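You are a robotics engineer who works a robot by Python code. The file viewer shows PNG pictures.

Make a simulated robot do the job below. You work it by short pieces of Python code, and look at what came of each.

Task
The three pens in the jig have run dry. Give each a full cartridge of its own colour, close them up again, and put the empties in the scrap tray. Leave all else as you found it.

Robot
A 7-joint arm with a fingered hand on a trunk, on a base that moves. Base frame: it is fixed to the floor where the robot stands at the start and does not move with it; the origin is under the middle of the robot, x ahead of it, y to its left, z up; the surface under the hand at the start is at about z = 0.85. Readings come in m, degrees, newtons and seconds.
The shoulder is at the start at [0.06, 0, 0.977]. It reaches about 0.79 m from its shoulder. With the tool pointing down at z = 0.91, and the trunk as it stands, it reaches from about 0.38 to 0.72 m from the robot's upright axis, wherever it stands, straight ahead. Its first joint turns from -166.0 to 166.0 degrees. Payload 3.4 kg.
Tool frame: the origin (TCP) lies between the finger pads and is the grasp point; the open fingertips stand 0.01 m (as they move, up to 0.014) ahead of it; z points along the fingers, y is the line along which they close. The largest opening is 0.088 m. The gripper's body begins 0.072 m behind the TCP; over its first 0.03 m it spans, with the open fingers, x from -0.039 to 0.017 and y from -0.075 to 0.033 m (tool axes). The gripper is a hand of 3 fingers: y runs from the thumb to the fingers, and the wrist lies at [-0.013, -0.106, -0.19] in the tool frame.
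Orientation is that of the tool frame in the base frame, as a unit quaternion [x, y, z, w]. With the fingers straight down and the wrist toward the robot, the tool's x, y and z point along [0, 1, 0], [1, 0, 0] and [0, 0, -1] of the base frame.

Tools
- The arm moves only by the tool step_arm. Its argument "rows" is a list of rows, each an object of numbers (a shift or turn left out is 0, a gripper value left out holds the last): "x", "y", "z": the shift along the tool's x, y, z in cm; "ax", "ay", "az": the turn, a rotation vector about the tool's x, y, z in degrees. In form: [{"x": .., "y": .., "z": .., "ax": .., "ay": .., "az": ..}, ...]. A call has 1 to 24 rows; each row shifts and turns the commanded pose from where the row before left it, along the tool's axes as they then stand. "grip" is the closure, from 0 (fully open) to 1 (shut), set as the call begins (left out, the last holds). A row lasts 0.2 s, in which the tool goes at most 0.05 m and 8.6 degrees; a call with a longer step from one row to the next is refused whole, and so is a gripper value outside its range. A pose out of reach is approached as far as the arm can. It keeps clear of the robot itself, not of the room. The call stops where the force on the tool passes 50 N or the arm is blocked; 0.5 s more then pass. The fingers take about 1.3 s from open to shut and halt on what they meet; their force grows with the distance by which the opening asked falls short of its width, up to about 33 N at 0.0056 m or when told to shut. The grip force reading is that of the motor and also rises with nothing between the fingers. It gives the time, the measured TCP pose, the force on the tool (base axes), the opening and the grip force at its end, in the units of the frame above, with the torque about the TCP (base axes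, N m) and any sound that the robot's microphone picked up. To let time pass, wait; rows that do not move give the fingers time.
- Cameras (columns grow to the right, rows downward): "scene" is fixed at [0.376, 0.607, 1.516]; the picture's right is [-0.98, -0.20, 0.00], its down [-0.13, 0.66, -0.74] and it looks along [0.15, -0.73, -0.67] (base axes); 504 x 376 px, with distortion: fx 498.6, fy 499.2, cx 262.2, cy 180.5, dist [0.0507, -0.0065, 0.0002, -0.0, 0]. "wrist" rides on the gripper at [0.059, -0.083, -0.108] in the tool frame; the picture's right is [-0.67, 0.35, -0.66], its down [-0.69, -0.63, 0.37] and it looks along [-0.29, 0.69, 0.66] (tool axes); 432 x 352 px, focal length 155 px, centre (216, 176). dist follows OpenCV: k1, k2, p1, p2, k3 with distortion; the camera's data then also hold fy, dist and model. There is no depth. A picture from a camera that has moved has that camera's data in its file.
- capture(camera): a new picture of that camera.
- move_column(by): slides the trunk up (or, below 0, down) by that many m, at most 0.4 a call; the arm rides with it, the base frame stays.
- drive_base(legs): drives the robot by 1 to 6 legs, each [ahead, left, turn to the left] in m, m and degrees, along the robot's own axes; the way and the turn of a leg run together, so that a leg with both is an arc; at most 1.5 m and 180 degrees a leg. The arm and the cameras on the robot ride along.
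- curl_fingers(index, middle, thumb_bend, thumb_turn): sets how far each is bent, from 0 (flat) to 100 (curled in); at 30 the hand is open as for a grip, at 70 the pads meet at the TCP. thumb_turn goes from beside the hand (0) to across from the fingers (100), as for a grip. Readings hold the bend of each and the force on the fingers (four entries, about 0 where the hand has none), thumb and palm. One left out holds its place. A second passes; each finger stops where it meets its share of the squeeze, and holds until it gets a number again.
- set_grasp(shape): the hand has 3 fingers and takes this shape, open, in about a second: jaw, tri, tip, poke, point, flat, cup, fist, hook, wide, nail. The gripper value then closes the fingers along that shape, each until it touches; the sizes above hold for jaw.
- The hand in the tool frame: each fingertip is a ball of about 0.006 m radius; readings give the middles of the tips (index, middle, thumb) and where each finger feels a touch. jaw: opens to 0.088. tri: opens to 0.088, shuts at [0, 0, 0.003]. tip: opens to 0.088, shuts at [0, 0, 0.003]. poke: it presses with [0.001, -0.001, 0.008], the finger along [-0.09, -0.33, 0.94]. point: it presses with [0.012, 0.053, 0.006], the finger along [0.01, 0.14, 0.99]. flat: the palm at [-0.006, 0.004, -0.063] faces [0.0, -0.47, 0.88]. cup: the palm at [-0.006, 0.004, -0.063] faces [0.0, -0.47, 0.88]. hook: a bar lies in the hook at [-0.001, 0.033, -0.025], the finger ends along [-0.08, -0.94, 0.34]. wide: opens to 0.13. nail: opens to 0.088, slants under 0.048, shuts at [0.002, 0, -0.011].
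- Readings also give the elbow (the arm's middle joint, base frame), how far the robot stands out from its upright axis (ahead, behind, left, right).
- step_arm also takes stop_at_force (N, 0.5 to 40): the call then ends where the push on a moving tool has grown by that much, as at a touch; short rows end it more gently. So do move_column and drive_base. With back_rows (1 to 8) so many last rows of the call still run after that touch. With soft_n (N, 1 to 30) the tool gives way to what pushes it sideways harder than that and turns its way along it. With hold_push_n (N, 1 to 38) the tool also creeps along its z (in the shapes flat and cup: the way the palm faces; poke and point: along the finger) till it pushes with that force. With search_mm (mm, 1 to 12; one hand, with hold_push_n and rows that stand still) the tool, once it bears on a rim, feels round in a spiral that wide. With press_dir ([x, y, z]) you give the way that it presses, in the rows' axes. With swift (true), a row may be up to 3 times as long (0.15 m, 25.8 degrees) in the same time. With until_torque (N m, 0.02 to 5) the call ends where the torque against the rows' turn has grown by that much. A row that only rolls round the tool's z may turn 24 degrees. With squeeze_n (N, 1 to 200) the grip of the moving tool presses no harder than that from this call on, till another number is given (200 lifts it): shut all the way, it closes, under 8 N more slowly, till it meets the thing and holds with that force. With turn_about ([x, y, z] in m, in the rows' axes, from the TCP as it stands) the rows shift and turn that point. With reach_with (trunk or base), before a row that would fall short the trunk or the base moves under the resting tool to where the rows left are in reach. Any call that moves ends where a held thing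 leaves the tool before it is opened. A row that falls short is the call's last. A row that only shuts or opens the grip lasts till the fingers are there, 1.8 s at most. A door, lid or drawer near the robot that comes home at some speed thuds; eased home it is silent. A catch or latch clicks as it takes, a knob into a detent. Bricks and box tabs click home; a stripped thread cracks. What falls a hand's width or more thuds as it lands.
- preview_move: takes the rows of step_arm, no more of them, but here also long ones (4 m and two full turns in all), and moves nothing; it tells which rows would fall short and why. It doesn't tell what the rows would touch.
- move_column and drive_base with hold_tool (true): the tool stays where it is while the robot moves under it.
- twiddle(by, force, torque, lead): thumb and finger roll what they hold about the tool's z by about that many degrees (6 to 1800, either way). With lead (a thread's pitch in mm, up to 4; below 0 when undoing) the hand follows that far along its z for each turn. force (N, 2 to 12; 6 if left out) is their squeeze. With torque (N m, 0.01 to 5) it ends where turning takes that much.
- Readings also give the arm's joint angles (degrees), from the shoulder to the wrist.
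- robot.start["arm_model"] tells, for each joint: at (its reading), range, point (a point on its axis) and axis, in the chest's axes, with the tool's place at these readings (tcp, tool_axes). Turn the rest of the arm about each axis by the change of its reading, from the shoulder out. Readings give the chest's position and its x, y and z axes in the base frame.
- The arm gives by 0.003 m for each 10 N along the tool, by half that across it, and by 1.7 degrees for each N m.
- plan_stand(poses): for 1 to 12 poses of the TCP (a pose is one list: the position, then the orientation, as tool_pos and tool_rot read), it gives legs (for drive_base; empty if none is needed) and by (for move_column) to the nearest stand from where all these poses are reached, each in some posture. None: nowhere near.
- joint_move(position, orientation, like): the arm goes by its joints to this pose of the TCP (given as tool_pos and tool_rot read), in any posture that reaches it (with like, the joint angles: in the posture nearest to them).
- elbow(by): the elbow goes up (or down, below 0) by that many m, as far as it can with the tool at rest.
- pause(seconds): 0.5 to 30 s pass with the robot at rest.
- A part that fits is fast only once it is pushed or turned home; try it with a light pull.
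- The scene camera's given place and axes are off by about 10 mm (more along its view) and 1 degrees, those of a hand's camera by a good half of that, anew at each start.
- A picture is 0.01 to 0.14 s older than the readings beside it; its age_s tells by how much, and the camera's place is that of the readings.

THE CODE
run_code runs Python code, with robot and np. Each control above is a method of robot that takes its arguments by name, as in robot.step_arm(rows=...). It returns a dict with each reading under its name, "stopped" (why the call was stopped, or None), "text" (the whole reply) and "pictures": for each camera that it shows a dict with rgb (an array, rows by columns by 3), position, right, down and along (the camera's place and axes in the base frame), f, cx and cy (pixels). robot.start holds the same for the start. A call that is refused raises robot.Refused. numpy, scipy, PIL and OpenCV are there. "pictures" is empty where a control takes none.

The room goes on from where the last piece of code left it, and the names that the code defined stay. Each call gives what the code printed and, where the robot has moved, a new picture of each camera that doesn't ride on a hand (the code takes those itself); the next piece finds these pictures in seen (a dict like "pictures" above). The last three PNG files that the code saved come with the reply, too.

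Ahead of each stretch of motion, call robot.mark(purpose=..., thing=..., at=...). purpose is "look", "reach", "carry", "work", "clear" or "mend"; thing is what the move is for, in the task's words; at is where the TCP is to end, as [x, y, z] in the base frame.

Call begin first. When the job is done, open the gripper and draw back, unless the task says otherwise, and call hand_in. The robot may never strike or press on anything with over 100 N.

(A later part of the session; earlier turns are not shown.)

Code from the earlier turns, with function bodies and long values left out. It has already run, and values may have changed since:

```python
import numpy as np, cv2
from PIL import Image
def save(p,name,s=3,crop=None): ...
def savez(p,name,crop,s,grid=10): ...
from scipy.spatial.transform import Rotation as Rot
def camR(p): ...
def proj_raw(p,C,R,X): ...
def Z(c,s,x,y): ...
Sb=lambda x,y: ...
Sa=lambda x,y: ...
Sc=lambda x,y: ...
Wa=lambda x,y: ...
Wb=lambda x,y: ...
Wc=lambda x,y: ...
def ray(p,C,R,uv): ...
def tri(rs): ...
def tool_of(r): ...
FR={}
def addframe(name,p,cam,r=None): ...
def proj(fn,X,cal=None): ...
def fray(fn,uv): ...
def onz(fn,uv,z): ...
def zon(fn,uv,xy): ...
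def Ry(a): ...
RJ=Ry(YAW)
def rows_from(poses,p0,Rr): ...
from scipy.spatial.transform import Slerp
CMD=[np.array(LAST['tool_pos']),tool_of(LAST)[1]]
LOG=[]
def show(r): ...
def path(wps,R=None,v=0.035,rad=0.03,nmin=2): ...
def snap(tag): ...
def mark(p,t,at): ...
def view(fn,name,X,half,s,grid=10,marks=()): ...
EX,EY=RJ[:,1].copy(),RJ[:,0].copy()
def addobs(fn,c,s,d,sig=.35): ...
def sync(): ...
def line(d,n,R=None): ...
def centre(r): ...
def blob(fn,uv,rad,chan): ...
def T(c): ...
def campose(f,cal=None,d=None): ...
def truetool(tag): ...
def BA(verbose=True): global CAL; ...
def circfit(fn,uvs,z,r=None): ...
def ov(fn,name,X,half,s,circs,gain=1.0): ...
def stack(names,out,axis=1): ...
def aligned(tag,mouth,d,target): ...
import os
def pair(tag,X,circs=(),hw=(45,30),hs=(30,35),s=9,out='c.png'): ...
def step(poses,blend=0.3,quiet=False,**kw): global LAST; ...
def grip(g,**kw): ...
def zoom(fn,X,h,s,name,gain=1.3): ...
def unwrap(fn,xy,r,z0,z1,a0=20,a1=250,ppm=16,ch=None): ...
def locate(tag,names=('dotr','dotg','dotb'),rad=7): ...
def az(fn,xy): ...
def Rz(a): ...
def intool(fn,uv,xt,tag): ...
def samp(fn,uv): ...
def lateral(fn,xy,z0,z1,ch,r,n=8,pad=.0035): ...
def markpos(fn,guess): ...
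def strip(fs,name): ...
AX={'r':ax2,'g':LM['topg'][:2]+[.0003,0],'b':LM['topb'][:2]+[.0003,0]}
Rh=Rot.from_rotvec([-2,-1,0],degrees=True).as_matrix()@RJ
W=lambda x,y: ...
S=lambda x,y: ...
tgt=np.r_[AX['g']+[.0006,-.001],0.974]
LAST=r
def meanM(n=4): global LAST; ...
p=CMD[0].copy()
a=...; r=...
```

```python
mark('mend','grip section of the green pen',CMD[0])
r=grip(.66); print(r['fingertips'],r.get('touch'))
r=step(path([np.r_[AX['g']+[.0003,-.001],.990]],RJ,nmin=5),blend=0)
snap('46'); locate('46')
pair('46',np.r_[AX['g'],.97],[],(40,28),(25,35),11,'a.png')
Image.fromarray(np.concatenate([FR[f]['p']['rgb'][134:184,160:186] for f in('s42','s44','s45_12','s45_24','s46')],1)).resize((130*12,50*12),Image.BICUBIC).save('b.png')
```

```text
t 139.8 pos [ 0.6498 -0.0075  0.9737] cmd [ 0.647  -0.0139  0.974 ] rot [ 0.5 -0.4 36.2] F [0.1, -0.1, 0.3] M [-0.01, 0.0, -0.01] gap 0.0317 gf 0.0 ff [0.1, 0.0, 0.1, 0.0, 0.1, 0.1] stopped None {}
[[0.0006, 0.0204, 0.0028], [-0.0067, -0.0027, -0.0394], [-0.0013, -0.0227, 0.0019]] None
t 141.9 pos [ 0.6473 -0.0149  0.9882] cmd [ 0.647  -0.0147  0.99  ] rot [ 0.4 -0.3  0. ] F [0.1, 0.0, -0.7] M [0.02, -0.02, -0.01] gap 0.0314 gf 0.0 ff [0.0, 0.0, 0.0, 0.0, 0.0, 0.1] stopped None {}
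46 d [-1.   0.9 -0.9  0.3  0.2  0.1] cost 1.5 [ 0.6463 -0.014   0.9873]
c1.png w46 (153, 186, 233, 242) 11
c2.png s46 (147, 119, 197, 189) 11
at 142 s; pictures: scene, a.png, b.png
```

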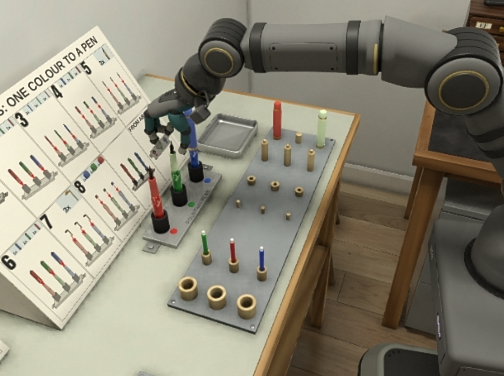

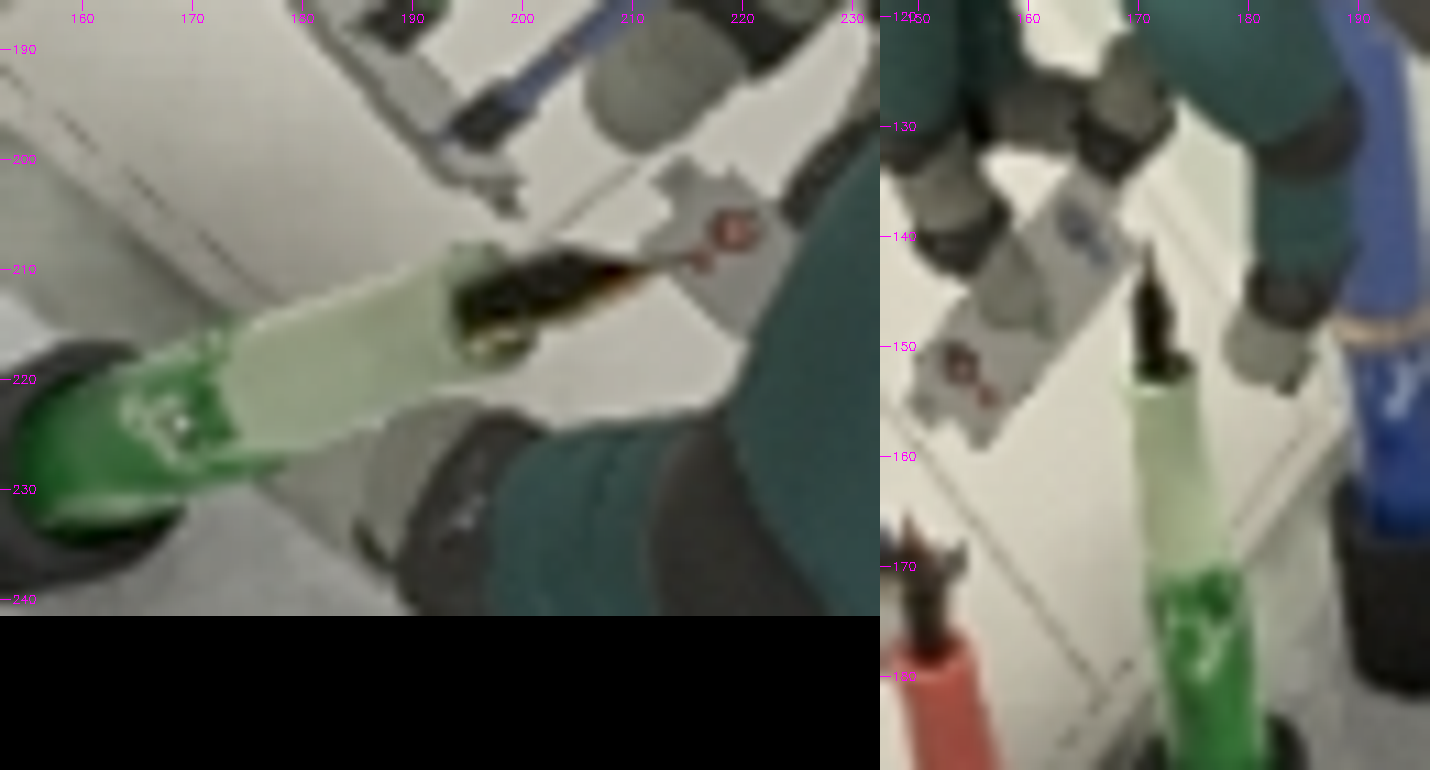

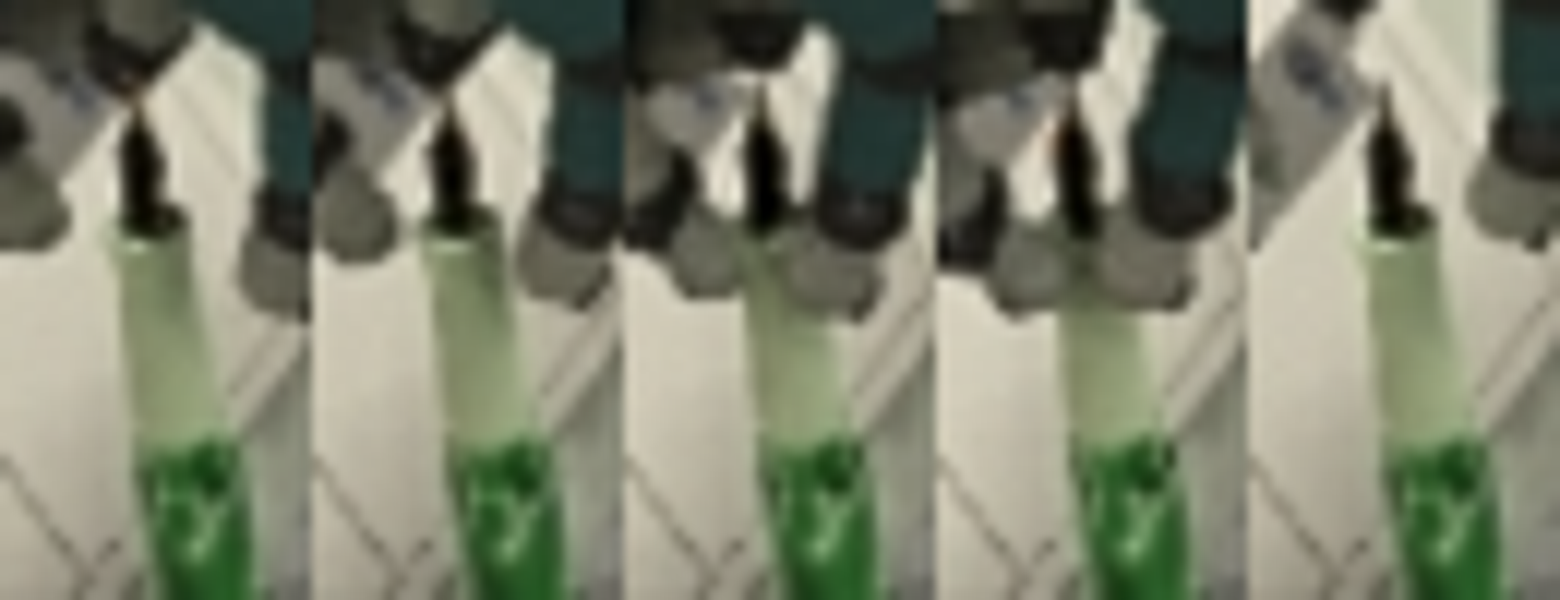

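```python
def at(xy,z,yaw,off):
    R=Rz(yaw)@RJ; return np.r_[xy,z]-R@np.array([off[0],off[1],0]),R
CMD[0]=np.array([.6468,-.0144,.9878]); CMD[1]=Rot.from_rotvec([.35,-.3,0],degrees=True).as_matrix()@RJ
r=robot.set_grasp(shape='jaw'); LAST=r
OFF=(.0026,-.0008)
p,R=at(AX['g'],.956,-15,OFF)
mark('reach','grip section of the green pen',p)
r=step(path([p],R,v=.015),grip=.66,blend=0,squeeze_n=22); print(r['fingertips'])
snap('47'); locate('47')
tp,tR=truetool('47'); print('pen in tool',tR.T@(np.r_[AX['g'],.953]-tp))
pair('47',np.r_[AX['g'],.96],[(np.r_[AX['g'],.978],.0055),(np.r_[AX['g'],.932],.0077)],(40,28),(25,35),11,'a.png')
```

```text
t 144.3 pos [ 0.6475 -0.0151  0.9565] cmd [ 0.6463 -0.0164  0.956 ] rot [  0.   0. -15.] F [-0.6, 0.3, -0.2] M [0.03, 0.01, 0.01] gap 0.0284 gf 0.0 ff [0.0, 0.1, 0.0, 0.0, 0.0, 0.1] stopped None {}
[[0.005, 0.0189, 0.0025], [-0.0082, 0.0213, 0.0025], [-0.0002, -0.0167, 0.0015]]
47 d [-1.   1.1  0.1  0.1  0.2  0.3] cost 1.5 [ 0.6465 -0.014   0.9566]
pen in tool [0.0003 0.0001 0.0036]
c1.png w47 (165, 180, 245, 236) 11
c2.png s47 (147, 124, 197, 194) 11
at 144 s; pictures: scene, a.png
```

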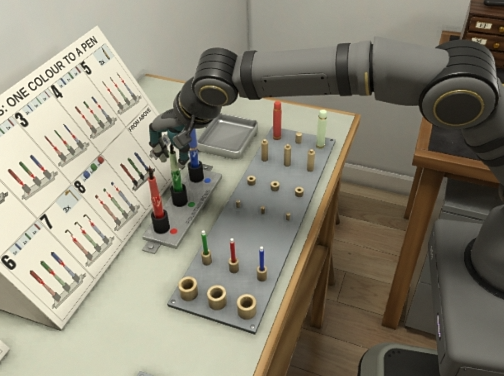

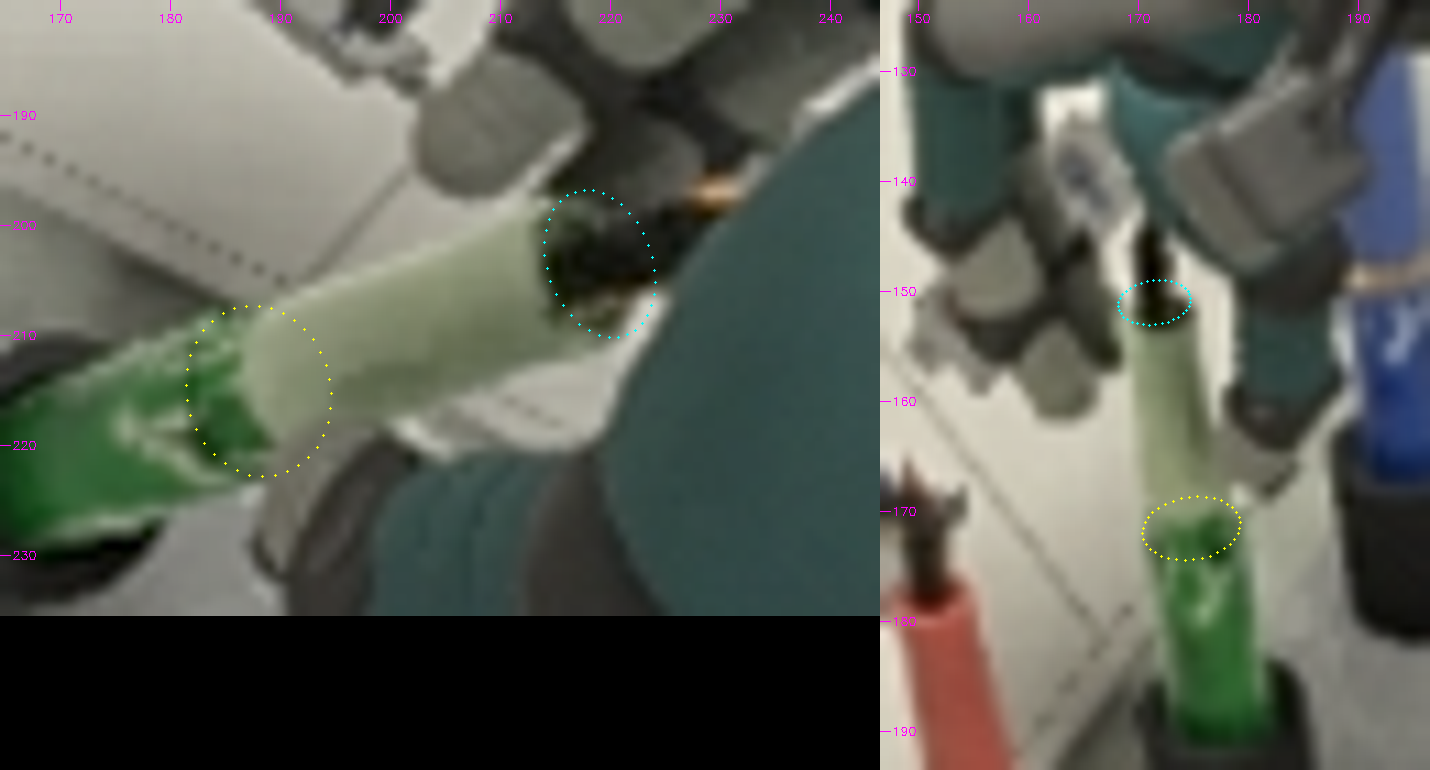

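```python
CMD[0]=np.array([.6470,-.0145,.9565]); CMD[1]=Rz(-15)@RJ
p,R=at(AX['g'],.956,-15,OFF)
r=step(path([p],R),blend=0,quiet=True)
mark('work','grip section of the green pen',p)
r=robot.curl_fingers(index=80,middle=45,thumb_bend=80); LAST=r; show(r); print(r['fingertips'],r.get('touch'),r['bend'])
snap('48')
pair('48',np.r_[AX['g'],.96],[],(40,28),(25,35),11,'a.png')
```

```text
t 146.4 pos [ 0.6447 -0.0189  0.9563] cmd [ 0.6463 -0.0164  0.956 ] rot [ -0.1   0.3 -15.1] F [-5.7, 0.6, 0.2] M [-0.01, 0.05, -0.02] gap 0.0039 gf 13.7 ff [10.9, 0.0, 0.0, 0.0, 16.2, 0.0] stopped None {}
[[0.0057, 0.0102, 0.001], [-0.0088, 0.0331, 0.0033], [-0.0003, -0.0082, 0.0021]] [[0.0053, 0.0072, 0.0011], None, [0.001, -0.0051, 0.002]] [70.0, 46.0, 67.0, 100.0]
c1.png w48 (164, 177, 244, 233) 11
c2.png s48 (147, 124, 197, 194) 11
at 146 s; pictures: scene, a.png
```

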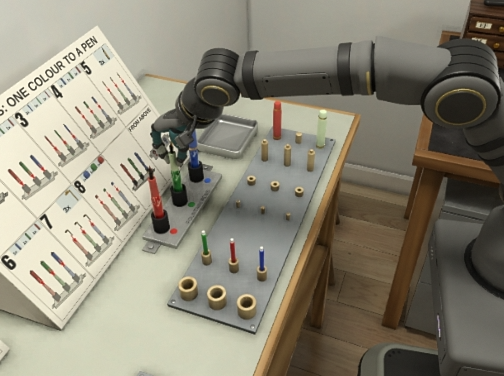

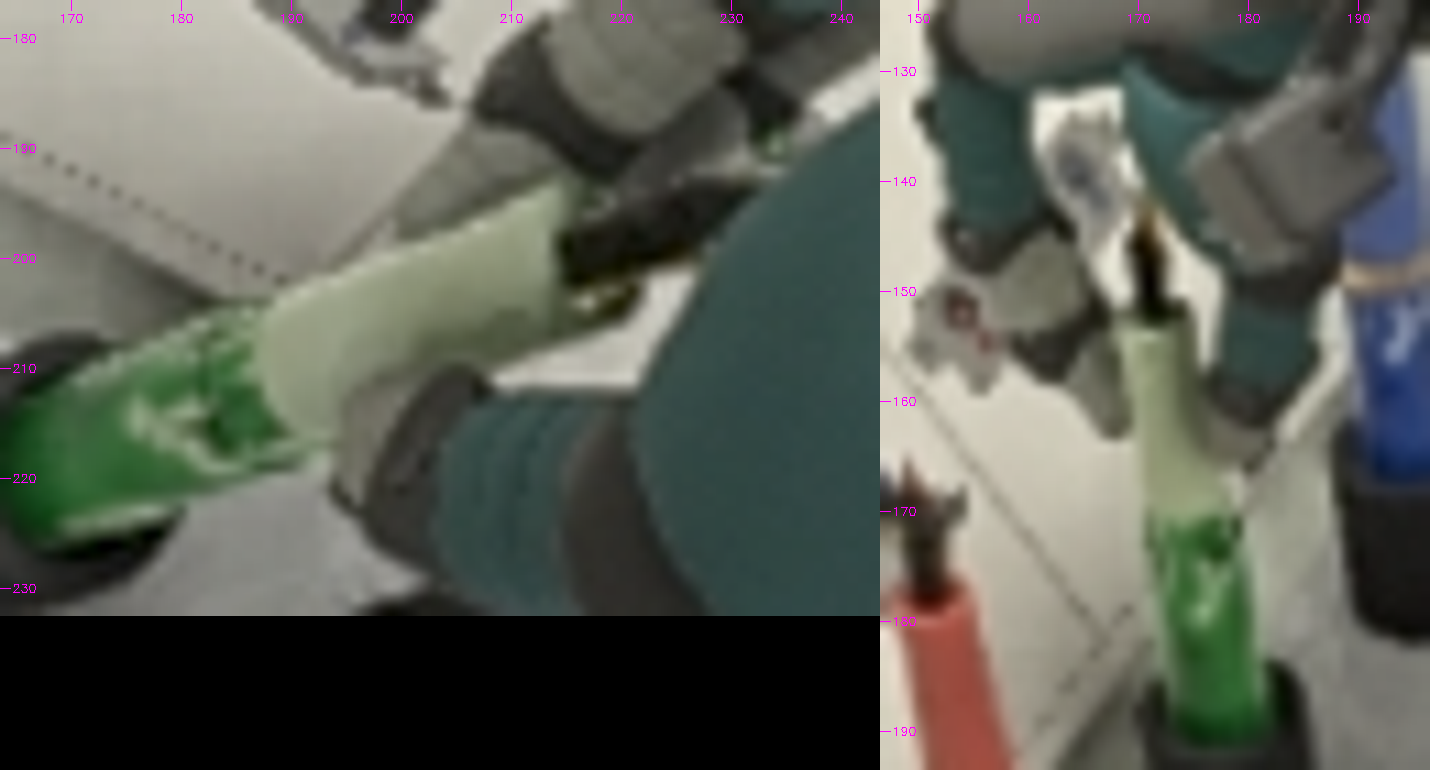

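```python
p,R=at(AX['g'],.956,-15,(.0018,-.0008))
r=step([(p,R)],blend=0,squeeze_n=40); print(r['fingertips'],r.get('touch'),r['bend'])
r=robot.curl_fingers(index=80); LAST=r; show(r); print(r['fingertips'],r.get('touch'),r['bend'])
snap('49')
pair('49',np.r_[AX['g'],.96],[],(40,28),(25,35),11,'a.png')
```

```text
t 146.7 pos [ 0.6446 -0.0189  0.9564] cmd [ 0.6467 -0.0157  0.956 ] rot [ -0.1   0.3 -15.1] F [-5.0, 0.8, 0.2] M [0.02, 0.01, 0.01] gap 0.0039 gf 13.7 ff [10.7, 0.1, 0.0, 0.2, 16.3, 0.0] stopped None {}
[[0.0057, 0.0102, 0.001], [-0.0088, 0.0331, 0.0033], [-0.0007, -0.0087, 0.0016]] [[0.0051, 0.0072, 0.0007], None, [0.0006, -0.0047, 0.0022]] [70.0, 46.0, 67.0, 100.0]
t 147.6 pos [ 0.6452 -0.0194  0.9565] cmd [ 0.6467 -0.0157  0.956 ] rot [ -0.1   0.3 -15.3] F [-4.5, -0.4, 0.1] M [0.05, 0.05, -0.03] gap 0.004 gf 15.7 ff [14.1, 0.0, 0.1, 0.1, 17.8, 0.1] stopped None {}
[[0.0065, 0.0091, 0.0005], [-0.0088, 0.0331, 0.0033], [0.0006, -0.0091, 0.002]] [[0.006, 0.0064, -0.0009], None, [0.001, -0.0061, 0.0017]] [71.0, 46.0, 67.0, 100.0]
c1.png w49 (163, 177, 243, 233) 11
c2.png s49 (147, 124, 197, 194) 11
at 148 s; pictures: scene, a.png
```

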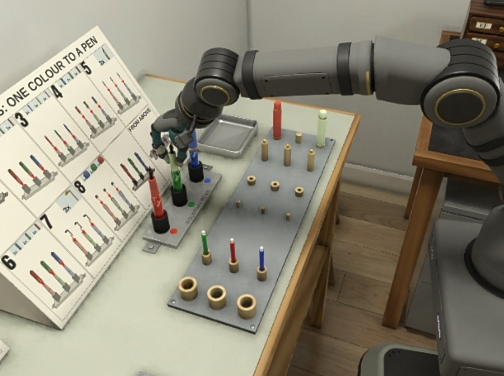

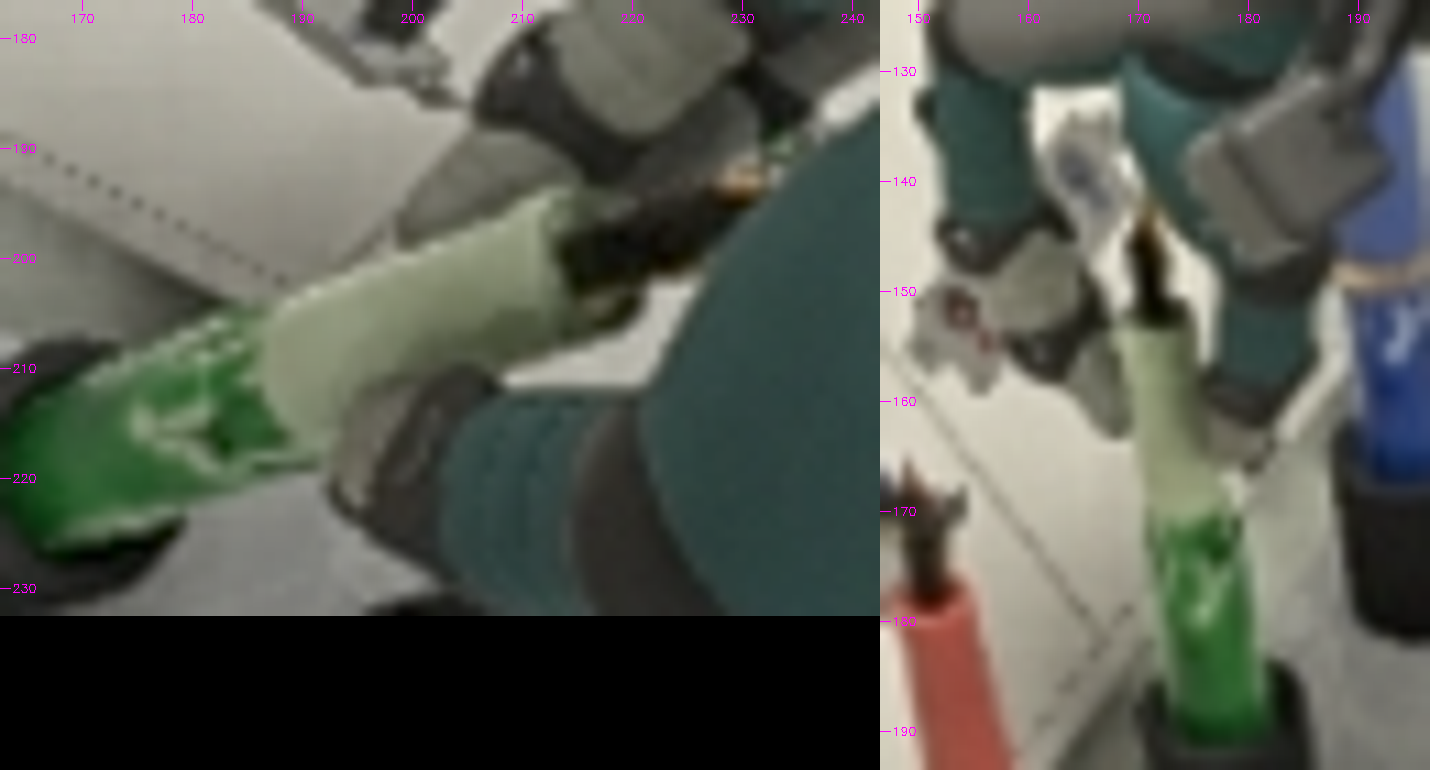

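```python
c=CMD[0]+[-.002,-.0005,0]; rel=np.array([.0016,.0048,0]); R00=CMD[1].copy(); piv=c+rel
r=step([(c,R00)],blend=0,quiet=True)
for a in(12,24,36,48):
    r=step([(piv-Rz(b)@rel,Rz(b)@R00) for b in(a-6,a)],blend=0); print('   ',a,r['fingertips'],r.get('touch'))
    snap('50_%d'%a)
    if r['stopped'] or np.linalg.norm(r['wrist_force'])>6 or r.get('heard'): break
pair('50_%d'%a,np.r_[AX['g'],.96],[],(40,28),(25,35),11,'a.png')
fs=['s49']+['s50_%d'%b for b in range(12,a+1,12)]
Image.fromarray(np.concatenate([FR[f]['p']['rgb'][134:184,160:186] for f in fs],1)).resize((26*len(fs)*12,50*12),Image.BICUBIC).save('b.png')
```

```text
t 149.4 pos [ 0.6455 -0.0185  0.9577] cmd [ 0.6457 -0.0164  0.956 ] rot [-0.1  0.2 -3.3] F [-3.7, 1.7, -0.3] M [-0.03, 0.08, -0.03] gap 0.0039 gf 16.5 ff [14.4, 0.1, 0.0, 0.0, 18.3, 0.1] stopped None {}
    12 [[0.0065, 0.0091, 0.0005], [-0.0088, 0.0331, 0.0033], [0.0008, -0.0083, 0.0025]] [[0.0051, 0.0057, 0.0002], None, [0.0025, -0.0054, 0.0029]]
t 150.4 pos [ 0.6464 -0.0213  0.9563] cmd [ 0.6468 -0.0165  0.956 ] rot [-0.5  0.3  9. ] F [-2.3, -1.0, 0.4] M [-0.03, 0.06, -0.02] gap 0.0038 gf 15.1 ff [14.8, 0.0, 0.1, 0.0, 15.3, 0.1] stopped None {}
    24 [[0.0065, 0.0091, 0.0005], [-0.0088, 0.0331, 0.0033], [0.0028, -0.0091, 0.0016]] [[0.0065, 0.0058, 0.0002], None, [0.0037, -0.0058, 0.0028]]
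t 151.4 pos [ 0.6481 -0.0209  0.9557] cmd [ 0.6478 -0.0162  0.956 ] rot [-0.1  0.2 20.6] F [-2.1, -4.6, 0.5] M [-0.02, 0.05, -0.04] gap 0.0038 gf 16.4 ff [16.1, 0.0, 0.1, 0.0, 16.5, 0.0] stopped None {}
    36 [[0.0065, 0.0091, 0.0005], [-0.0088, 0.0331, 0.0033], [0.0041, -0.0093, 0.0028]] [[0.005, 0.006, -0.0001], None, [0.0045, -0.0059, 0.0034]]
t 152.3 pos [ 0.6496 -0.0211  0.9577] cmd [ 0.6488 -0.0158  0.956 ] rot [-0.6  0.1 32.6] F [-1.4, -2.7, -0.5] M [0.0, 0.05, -0.06] gap 0.0039 gf 16.9 ff [15.6, 0.0, 0.0, 0.0, 18.4, 0.1] stopped None {}
    48 [[0.0065, 0.0091, 0.0005], [-0.0088, 0.0331, 0.0033], [0.0054, -0.0098, 0.0032]] [[0.0053, 0.0069, 0.0001], None, [0.0052, -0.0065, 0.0027]]
c1.png w50_48 (162, 175, 242, 231) 11
c2.png s50_48 (147, 124, 197, 194) 11
at 152 s; pictures: scene, a.png, b.png
```

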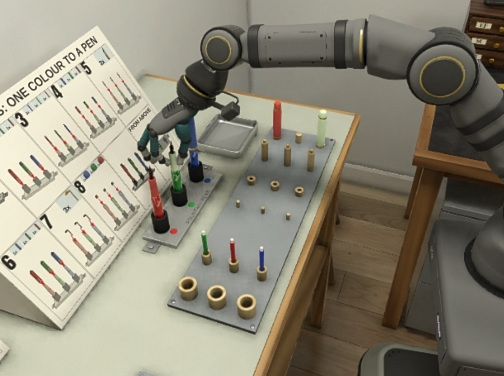

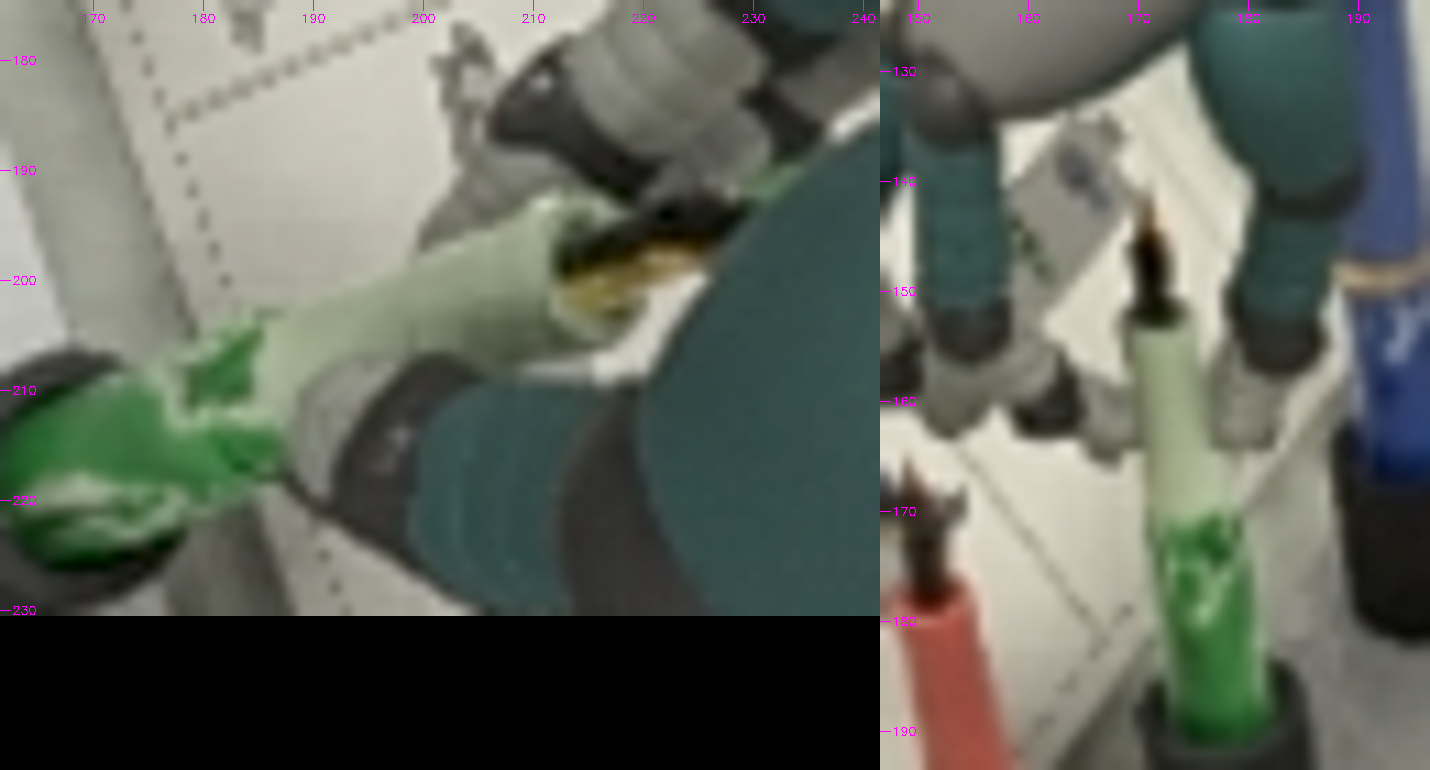

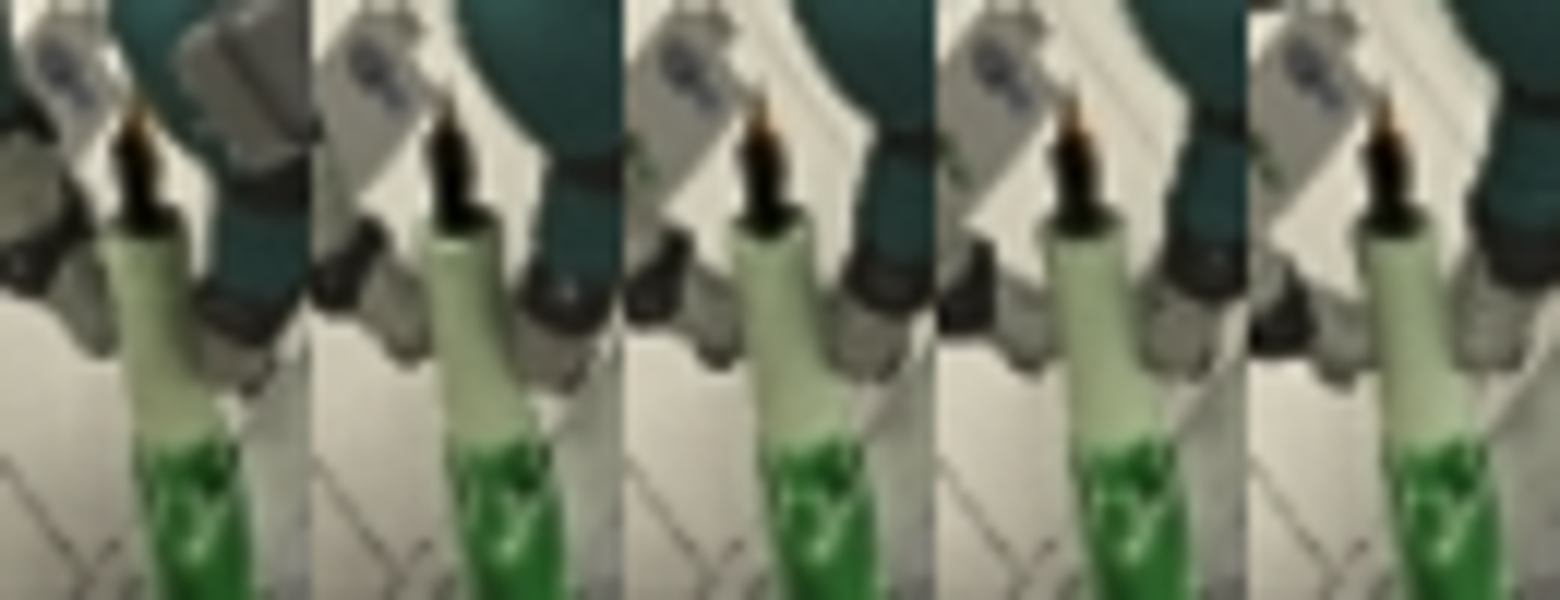

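```python
mark('clear','grip section of the green pen',CMD[0]+[0,0,.07])
r=grip(.6,squeeze_n=25)
RT=Rot.from_rotvec(-30*EX,degrees=True).as_matrix()@RJ; print(RT)
tgt=np.r_[AX['r'],.924]+.0027*EY+.0005*EX
a=CMD[0].copy()
print(robot.preview_move(rows=rows_from([(np.r_[a[:2],1.03],RJ),(np.r_[tgt[:2],1.03],RT),(tgt,RT),(tgt-[0,0,.025],RT)],*CMD))['text'])
```

```text
t 154.0 pos [ 0.6494 -0.0187  0.9569] cmd [ 0.6488 -0.0158  0.956 ] rot [-0.4  0.1 32.6] F [1.0, 0.0, 0.1] M [-0.01, -0.03, -0.01] gap 0.0382 gf 0.1 ff [0.1, 0.0, 0.1, 0.1, 0.0, 0.0] stopped None {}
[[ 0.1409  0.9867 -0.0814]
 [ 0.8545 -0.1627 -0.4933]
 [-0.5    -0.     -0.866 ]]
would fall short: row 2 (row 2: the arm is stretched; short by 0.003 m and 1.0 degrees; another posture of the arm reaches the last pose; with reach_with the robot looks for a place from which the rows are in reach)
fingertips at the last pose, as now bent (base frame): [[0.682, 0.054, 0.894], [0.686, 0.041, 0.901], [0.636, 0.059, 0.897]]
at 154 s; pictures: scene
```

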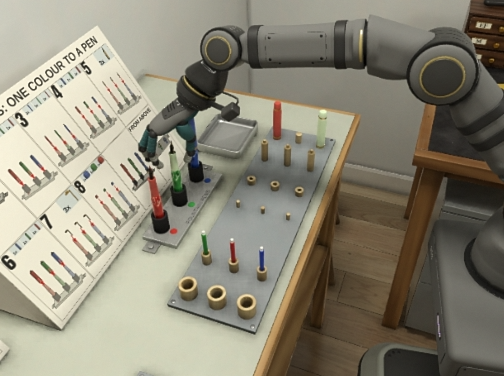

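```python
b0,b1=onz('s0',(62,329),.852),onz('s0',(187,157),.852); print(b0,b1,(b0-np.r_[AX['r'],.852])@EX,(b1-np.r_[AX['r'],.852])@EX)
def path2(wps,Rs,v=.03,rad=.02):
    """as path, but with an orientation for each waypoint"""
    P=np.array([CMD[0]]+[np.array(w,float) for w in wps]); s=np.r_[0,np.cumsum(np.linalg.norm(np.diff(P,axis=0),axis=1))]; s/=s[-1]
    RR=Rot.from_matrix([CMD[1]]+list(Rs)); sl=Slerp(s,RR)
    for k in range(12):
        ps_=path(wps,CMD[1],v=v,rad=rad); n=len(ps_); t=np.arange(1,n+1)/n; u=np.clip(0.75*(3*t**2-2*t**3)+0.25*t,0,1)
        out=[(p,sl(x).as_matrix()) for (p,_),x in zip(ps_,u)]
        if max(np.linalg.norm([q['ax'],q['ay'],q['az']]) for q in rows_from(out,*CMD))<8.3 or n==24: break
        v*=.85
    return out
RT2=Rot.from_rotvec(-12*EX,degrees=True).as_matrix()@RJ
mark('mend','barrel of the red pen',tgt)
ps_=path2([np.r_[a[:2],1.028],np.r_[tgt[:2],1.028],np.r_[tgt[:2],.965],tgt],[Rz(12)@RJ,RT2,RT,RT],v=.025)
print(len(ps_),robot.preview_move(rows=rows_from(ps_,*CMD))['text'])
```

```text
[0.739  0.2646 0.852 ] [ 0.6735 -0.1483  0.852 ] 0.04540561769227546 0.047908518045814655
14 every row is in reach
fingertips at the last pose, as now bent (base frame): [[0.683, 0.054, 0.919], [0.686, 0.041, 0.926], [0.636, 0.059, 0.922]]
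at 154 s; pictures: scene
```

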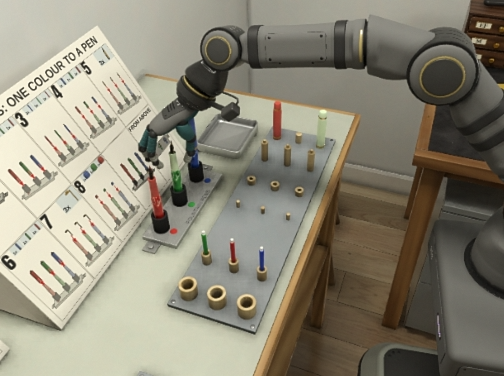

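```python
r=step(ps_,grip=.6); print(r['fingertips'],r.get('touch'))
snap('51')
pair('51',np.r_[AX['r'],.94],[(np.r_[AX['r'],.978],.0055),(np.r_[AX['r'],.932],.0077)],(55,40),(35,50),8,'a.png'); save(FR['w51']['p'],'b.png',2.5)
```

```text
t 157.3 pos [0.6602 0.0556 0.9241] cmd [0.6596 0.0571 0.924 ] rot [-29.8   5.   -0.5] F [0.5, 0.0, 0.3] M [-0.03, 0.02, -0.01] gap 0.0357 gf 0.0 ff [0.1, 0.0, 0.0, 0.1, 0.0, 0.0] stopped None {}
[[0.0043, 0.0234, 0.0029], [-0.0097, 0.0244, 0.0029], [0.0003, -0.0244, 0.0019]] None
c1.png w51 (166, 174, 276, 254) 8
c2.png s51 (119, 144, 189, 244) 8
at 157 s; pictures: scene, a.png, b.png
```

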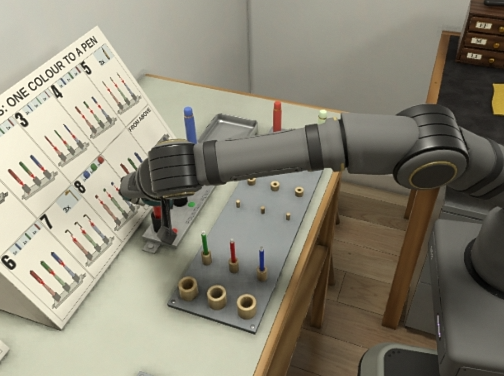

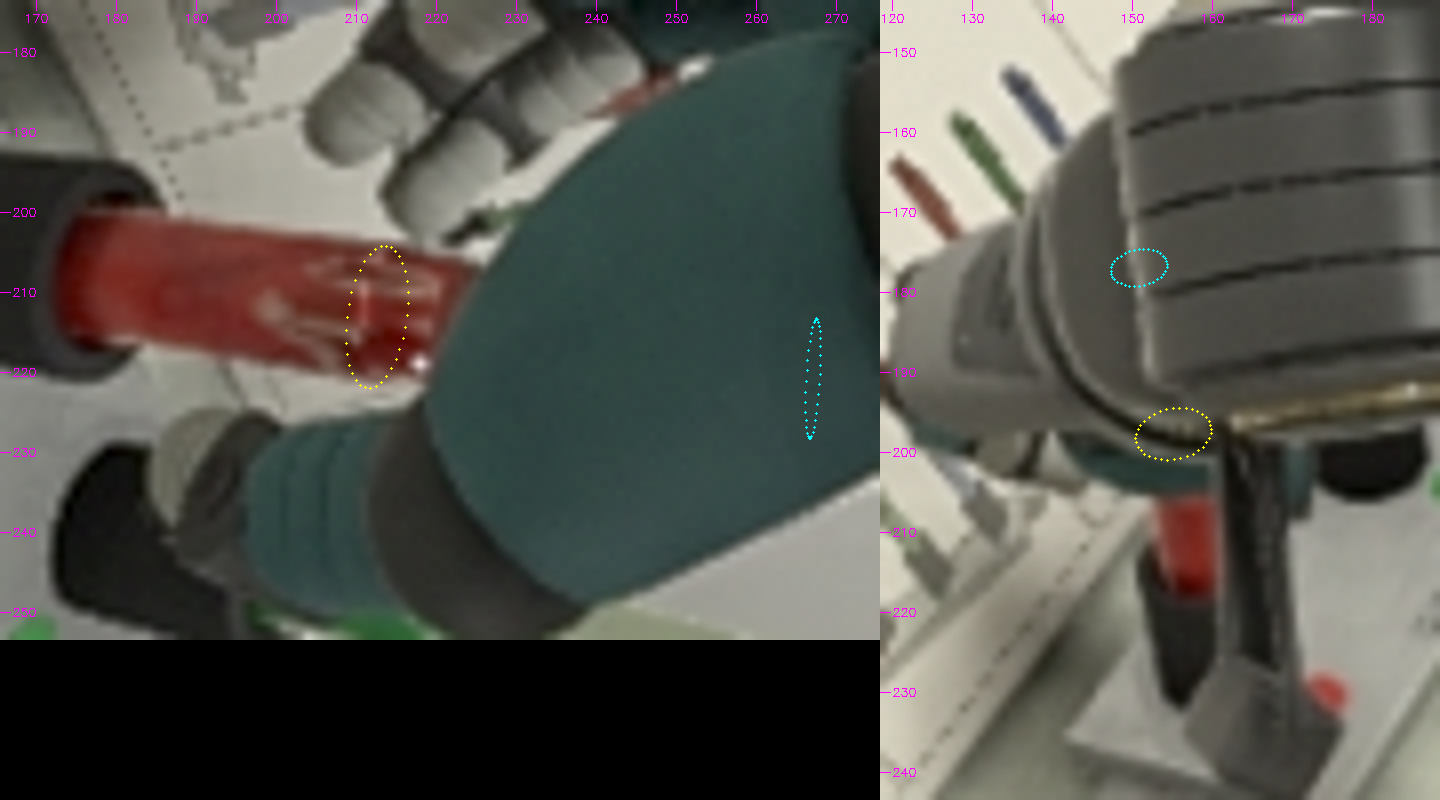

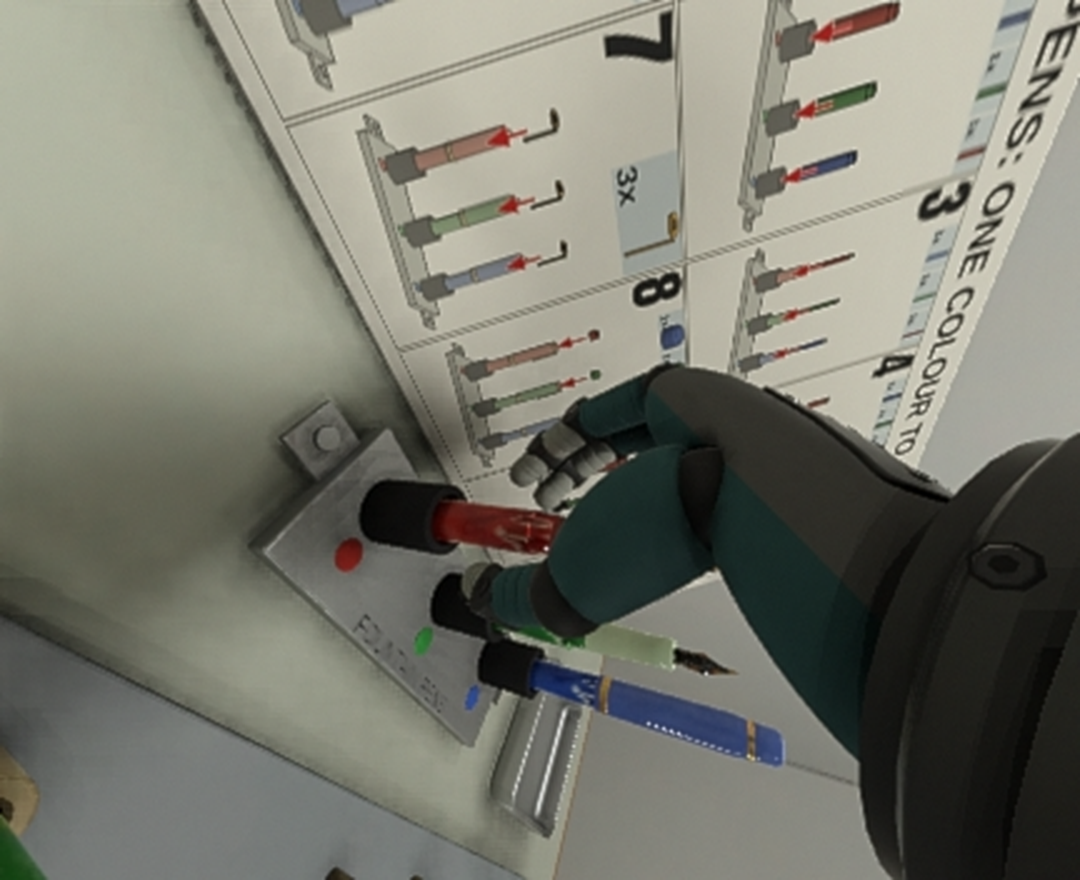

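```python
locate('51')
r=grip(1.0,squeeze_n=24); print(r.get('mean force'),r['fingertips'],r.get('touch'),r['bend'])
snap('52'); locate('52')
cs=[(np.r_[AX['r'],.9],.0076),(np.r_[AX['r'],.9345],.0077)]
ov('w52','a.png',np.r_[AX['r'],.915],(45,25),14,cs,1.4); ov('w51','b.png',np.r_[AX['r'],.915],(45,25),14,cs,1.4); stack(['b.png','a.png'],'c.png',0); os.remove('a.png'); os.remove('b.png')
```

```text
51 d [-0.8  0.5  0.2 -0.3  0.2 -0.1] cost 1.0 [0.6594 0.0561 0.9243]
t 160.5 pos [0.6601 0.0557 0.9242] cmd [0.6596 0.0571 0.924 ] rot [-29.6   5.   -0.3] F [0.2, 1.3, -0.6] M [0.09, -0.04, 0.03] gap 0.0061 gf 24.0 ff [15.0, 6.2, 0.0, 0.1, 20.4, 0.1] stopped None {}
[0.32, 0.49, 0.23] [[0.005, 0.0085, 0.0019], [-0.011, 0.0082, 0.0027], [-0.0011, -0.0123, 0.0026]] [[0.0042, 0.0044, 0.0036], [-0.0099, 0.0053, 0.0022], [-0.002, -0.0093, 0.0024]] [68.0, 69.0, 64.0, 100.0]
52 d [-1.   0.4  0.  -0.3  0.2  0.1] cost 0.9 [0.6591 0.0561 0.9242]
a.png w52 (152, 184, 242, 234) 14
b.png w51 (151, 185, 241, 235) 14
at 160 s; pictures: scene, c.png
```

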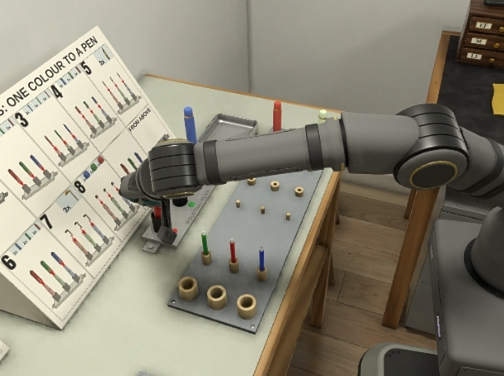

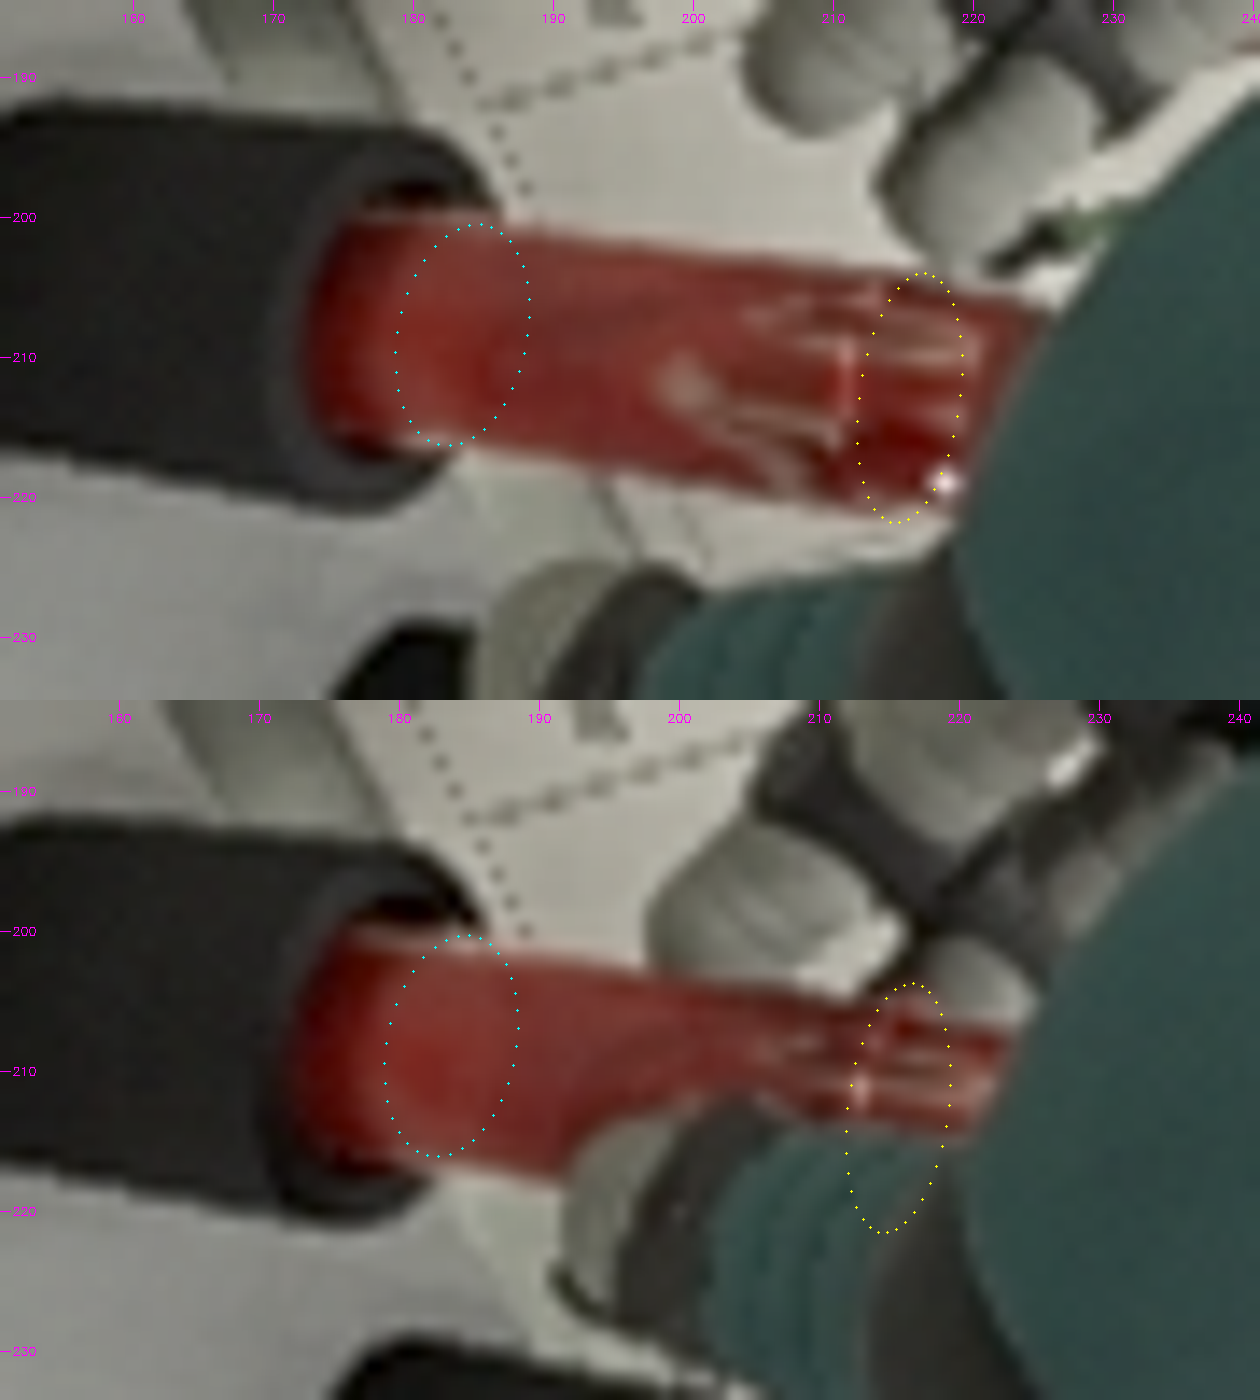

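```python
mark('work','barrel of the red pen',CMD[0]-[0,0,.002])
for k in range(3):
    r=step(line([.0008 if k==0 else 0,0,-.007],3),blend=0); print('   ',r['fingertips'],r.get('touch'))
    if r['stopped'] or r.get('heard') or np.linalg.norm(r['wrist_force'][:2])>5: break
snap('53'); locate('53')
ov('w53','a.png',np.r_[AX['r'],.915],(45,25),14,cs,1.4)
```

```text
t 161.6 pos [0.6602 0.0575 0.9209] cmd [0.6604 0.0571 0.917 ] rot [-29.6   4.6  -0.1] F [-1.0, 4.1, 6.5] M [0.0, -0.07, 0.01] gap 0.0055 gf 24.6 ff [15.1, 9.0, 0.0, 0.1, 23.1, 0.0] stopped None {'heard': 'snap'}
    [[0.006, 0.0068, 0.0032], [-0.011, 0.0082, 0.0027], [-0.0019, -0.0122, 0.0016]] [[0.0057, 0.0048, 0.0042], [-0.0087, 0.0048, 0.0018], [-0.0019, -0.0094, 0.0014]]
53 d [-0.6  0.1 -0.  -0.   0.1 -0.2] cost 0.3 [0.6596 0.0576 0.9209]
a.png w53 (155, 186, 245, 236) 14
at 162 s; pictures: scene, a.png
```

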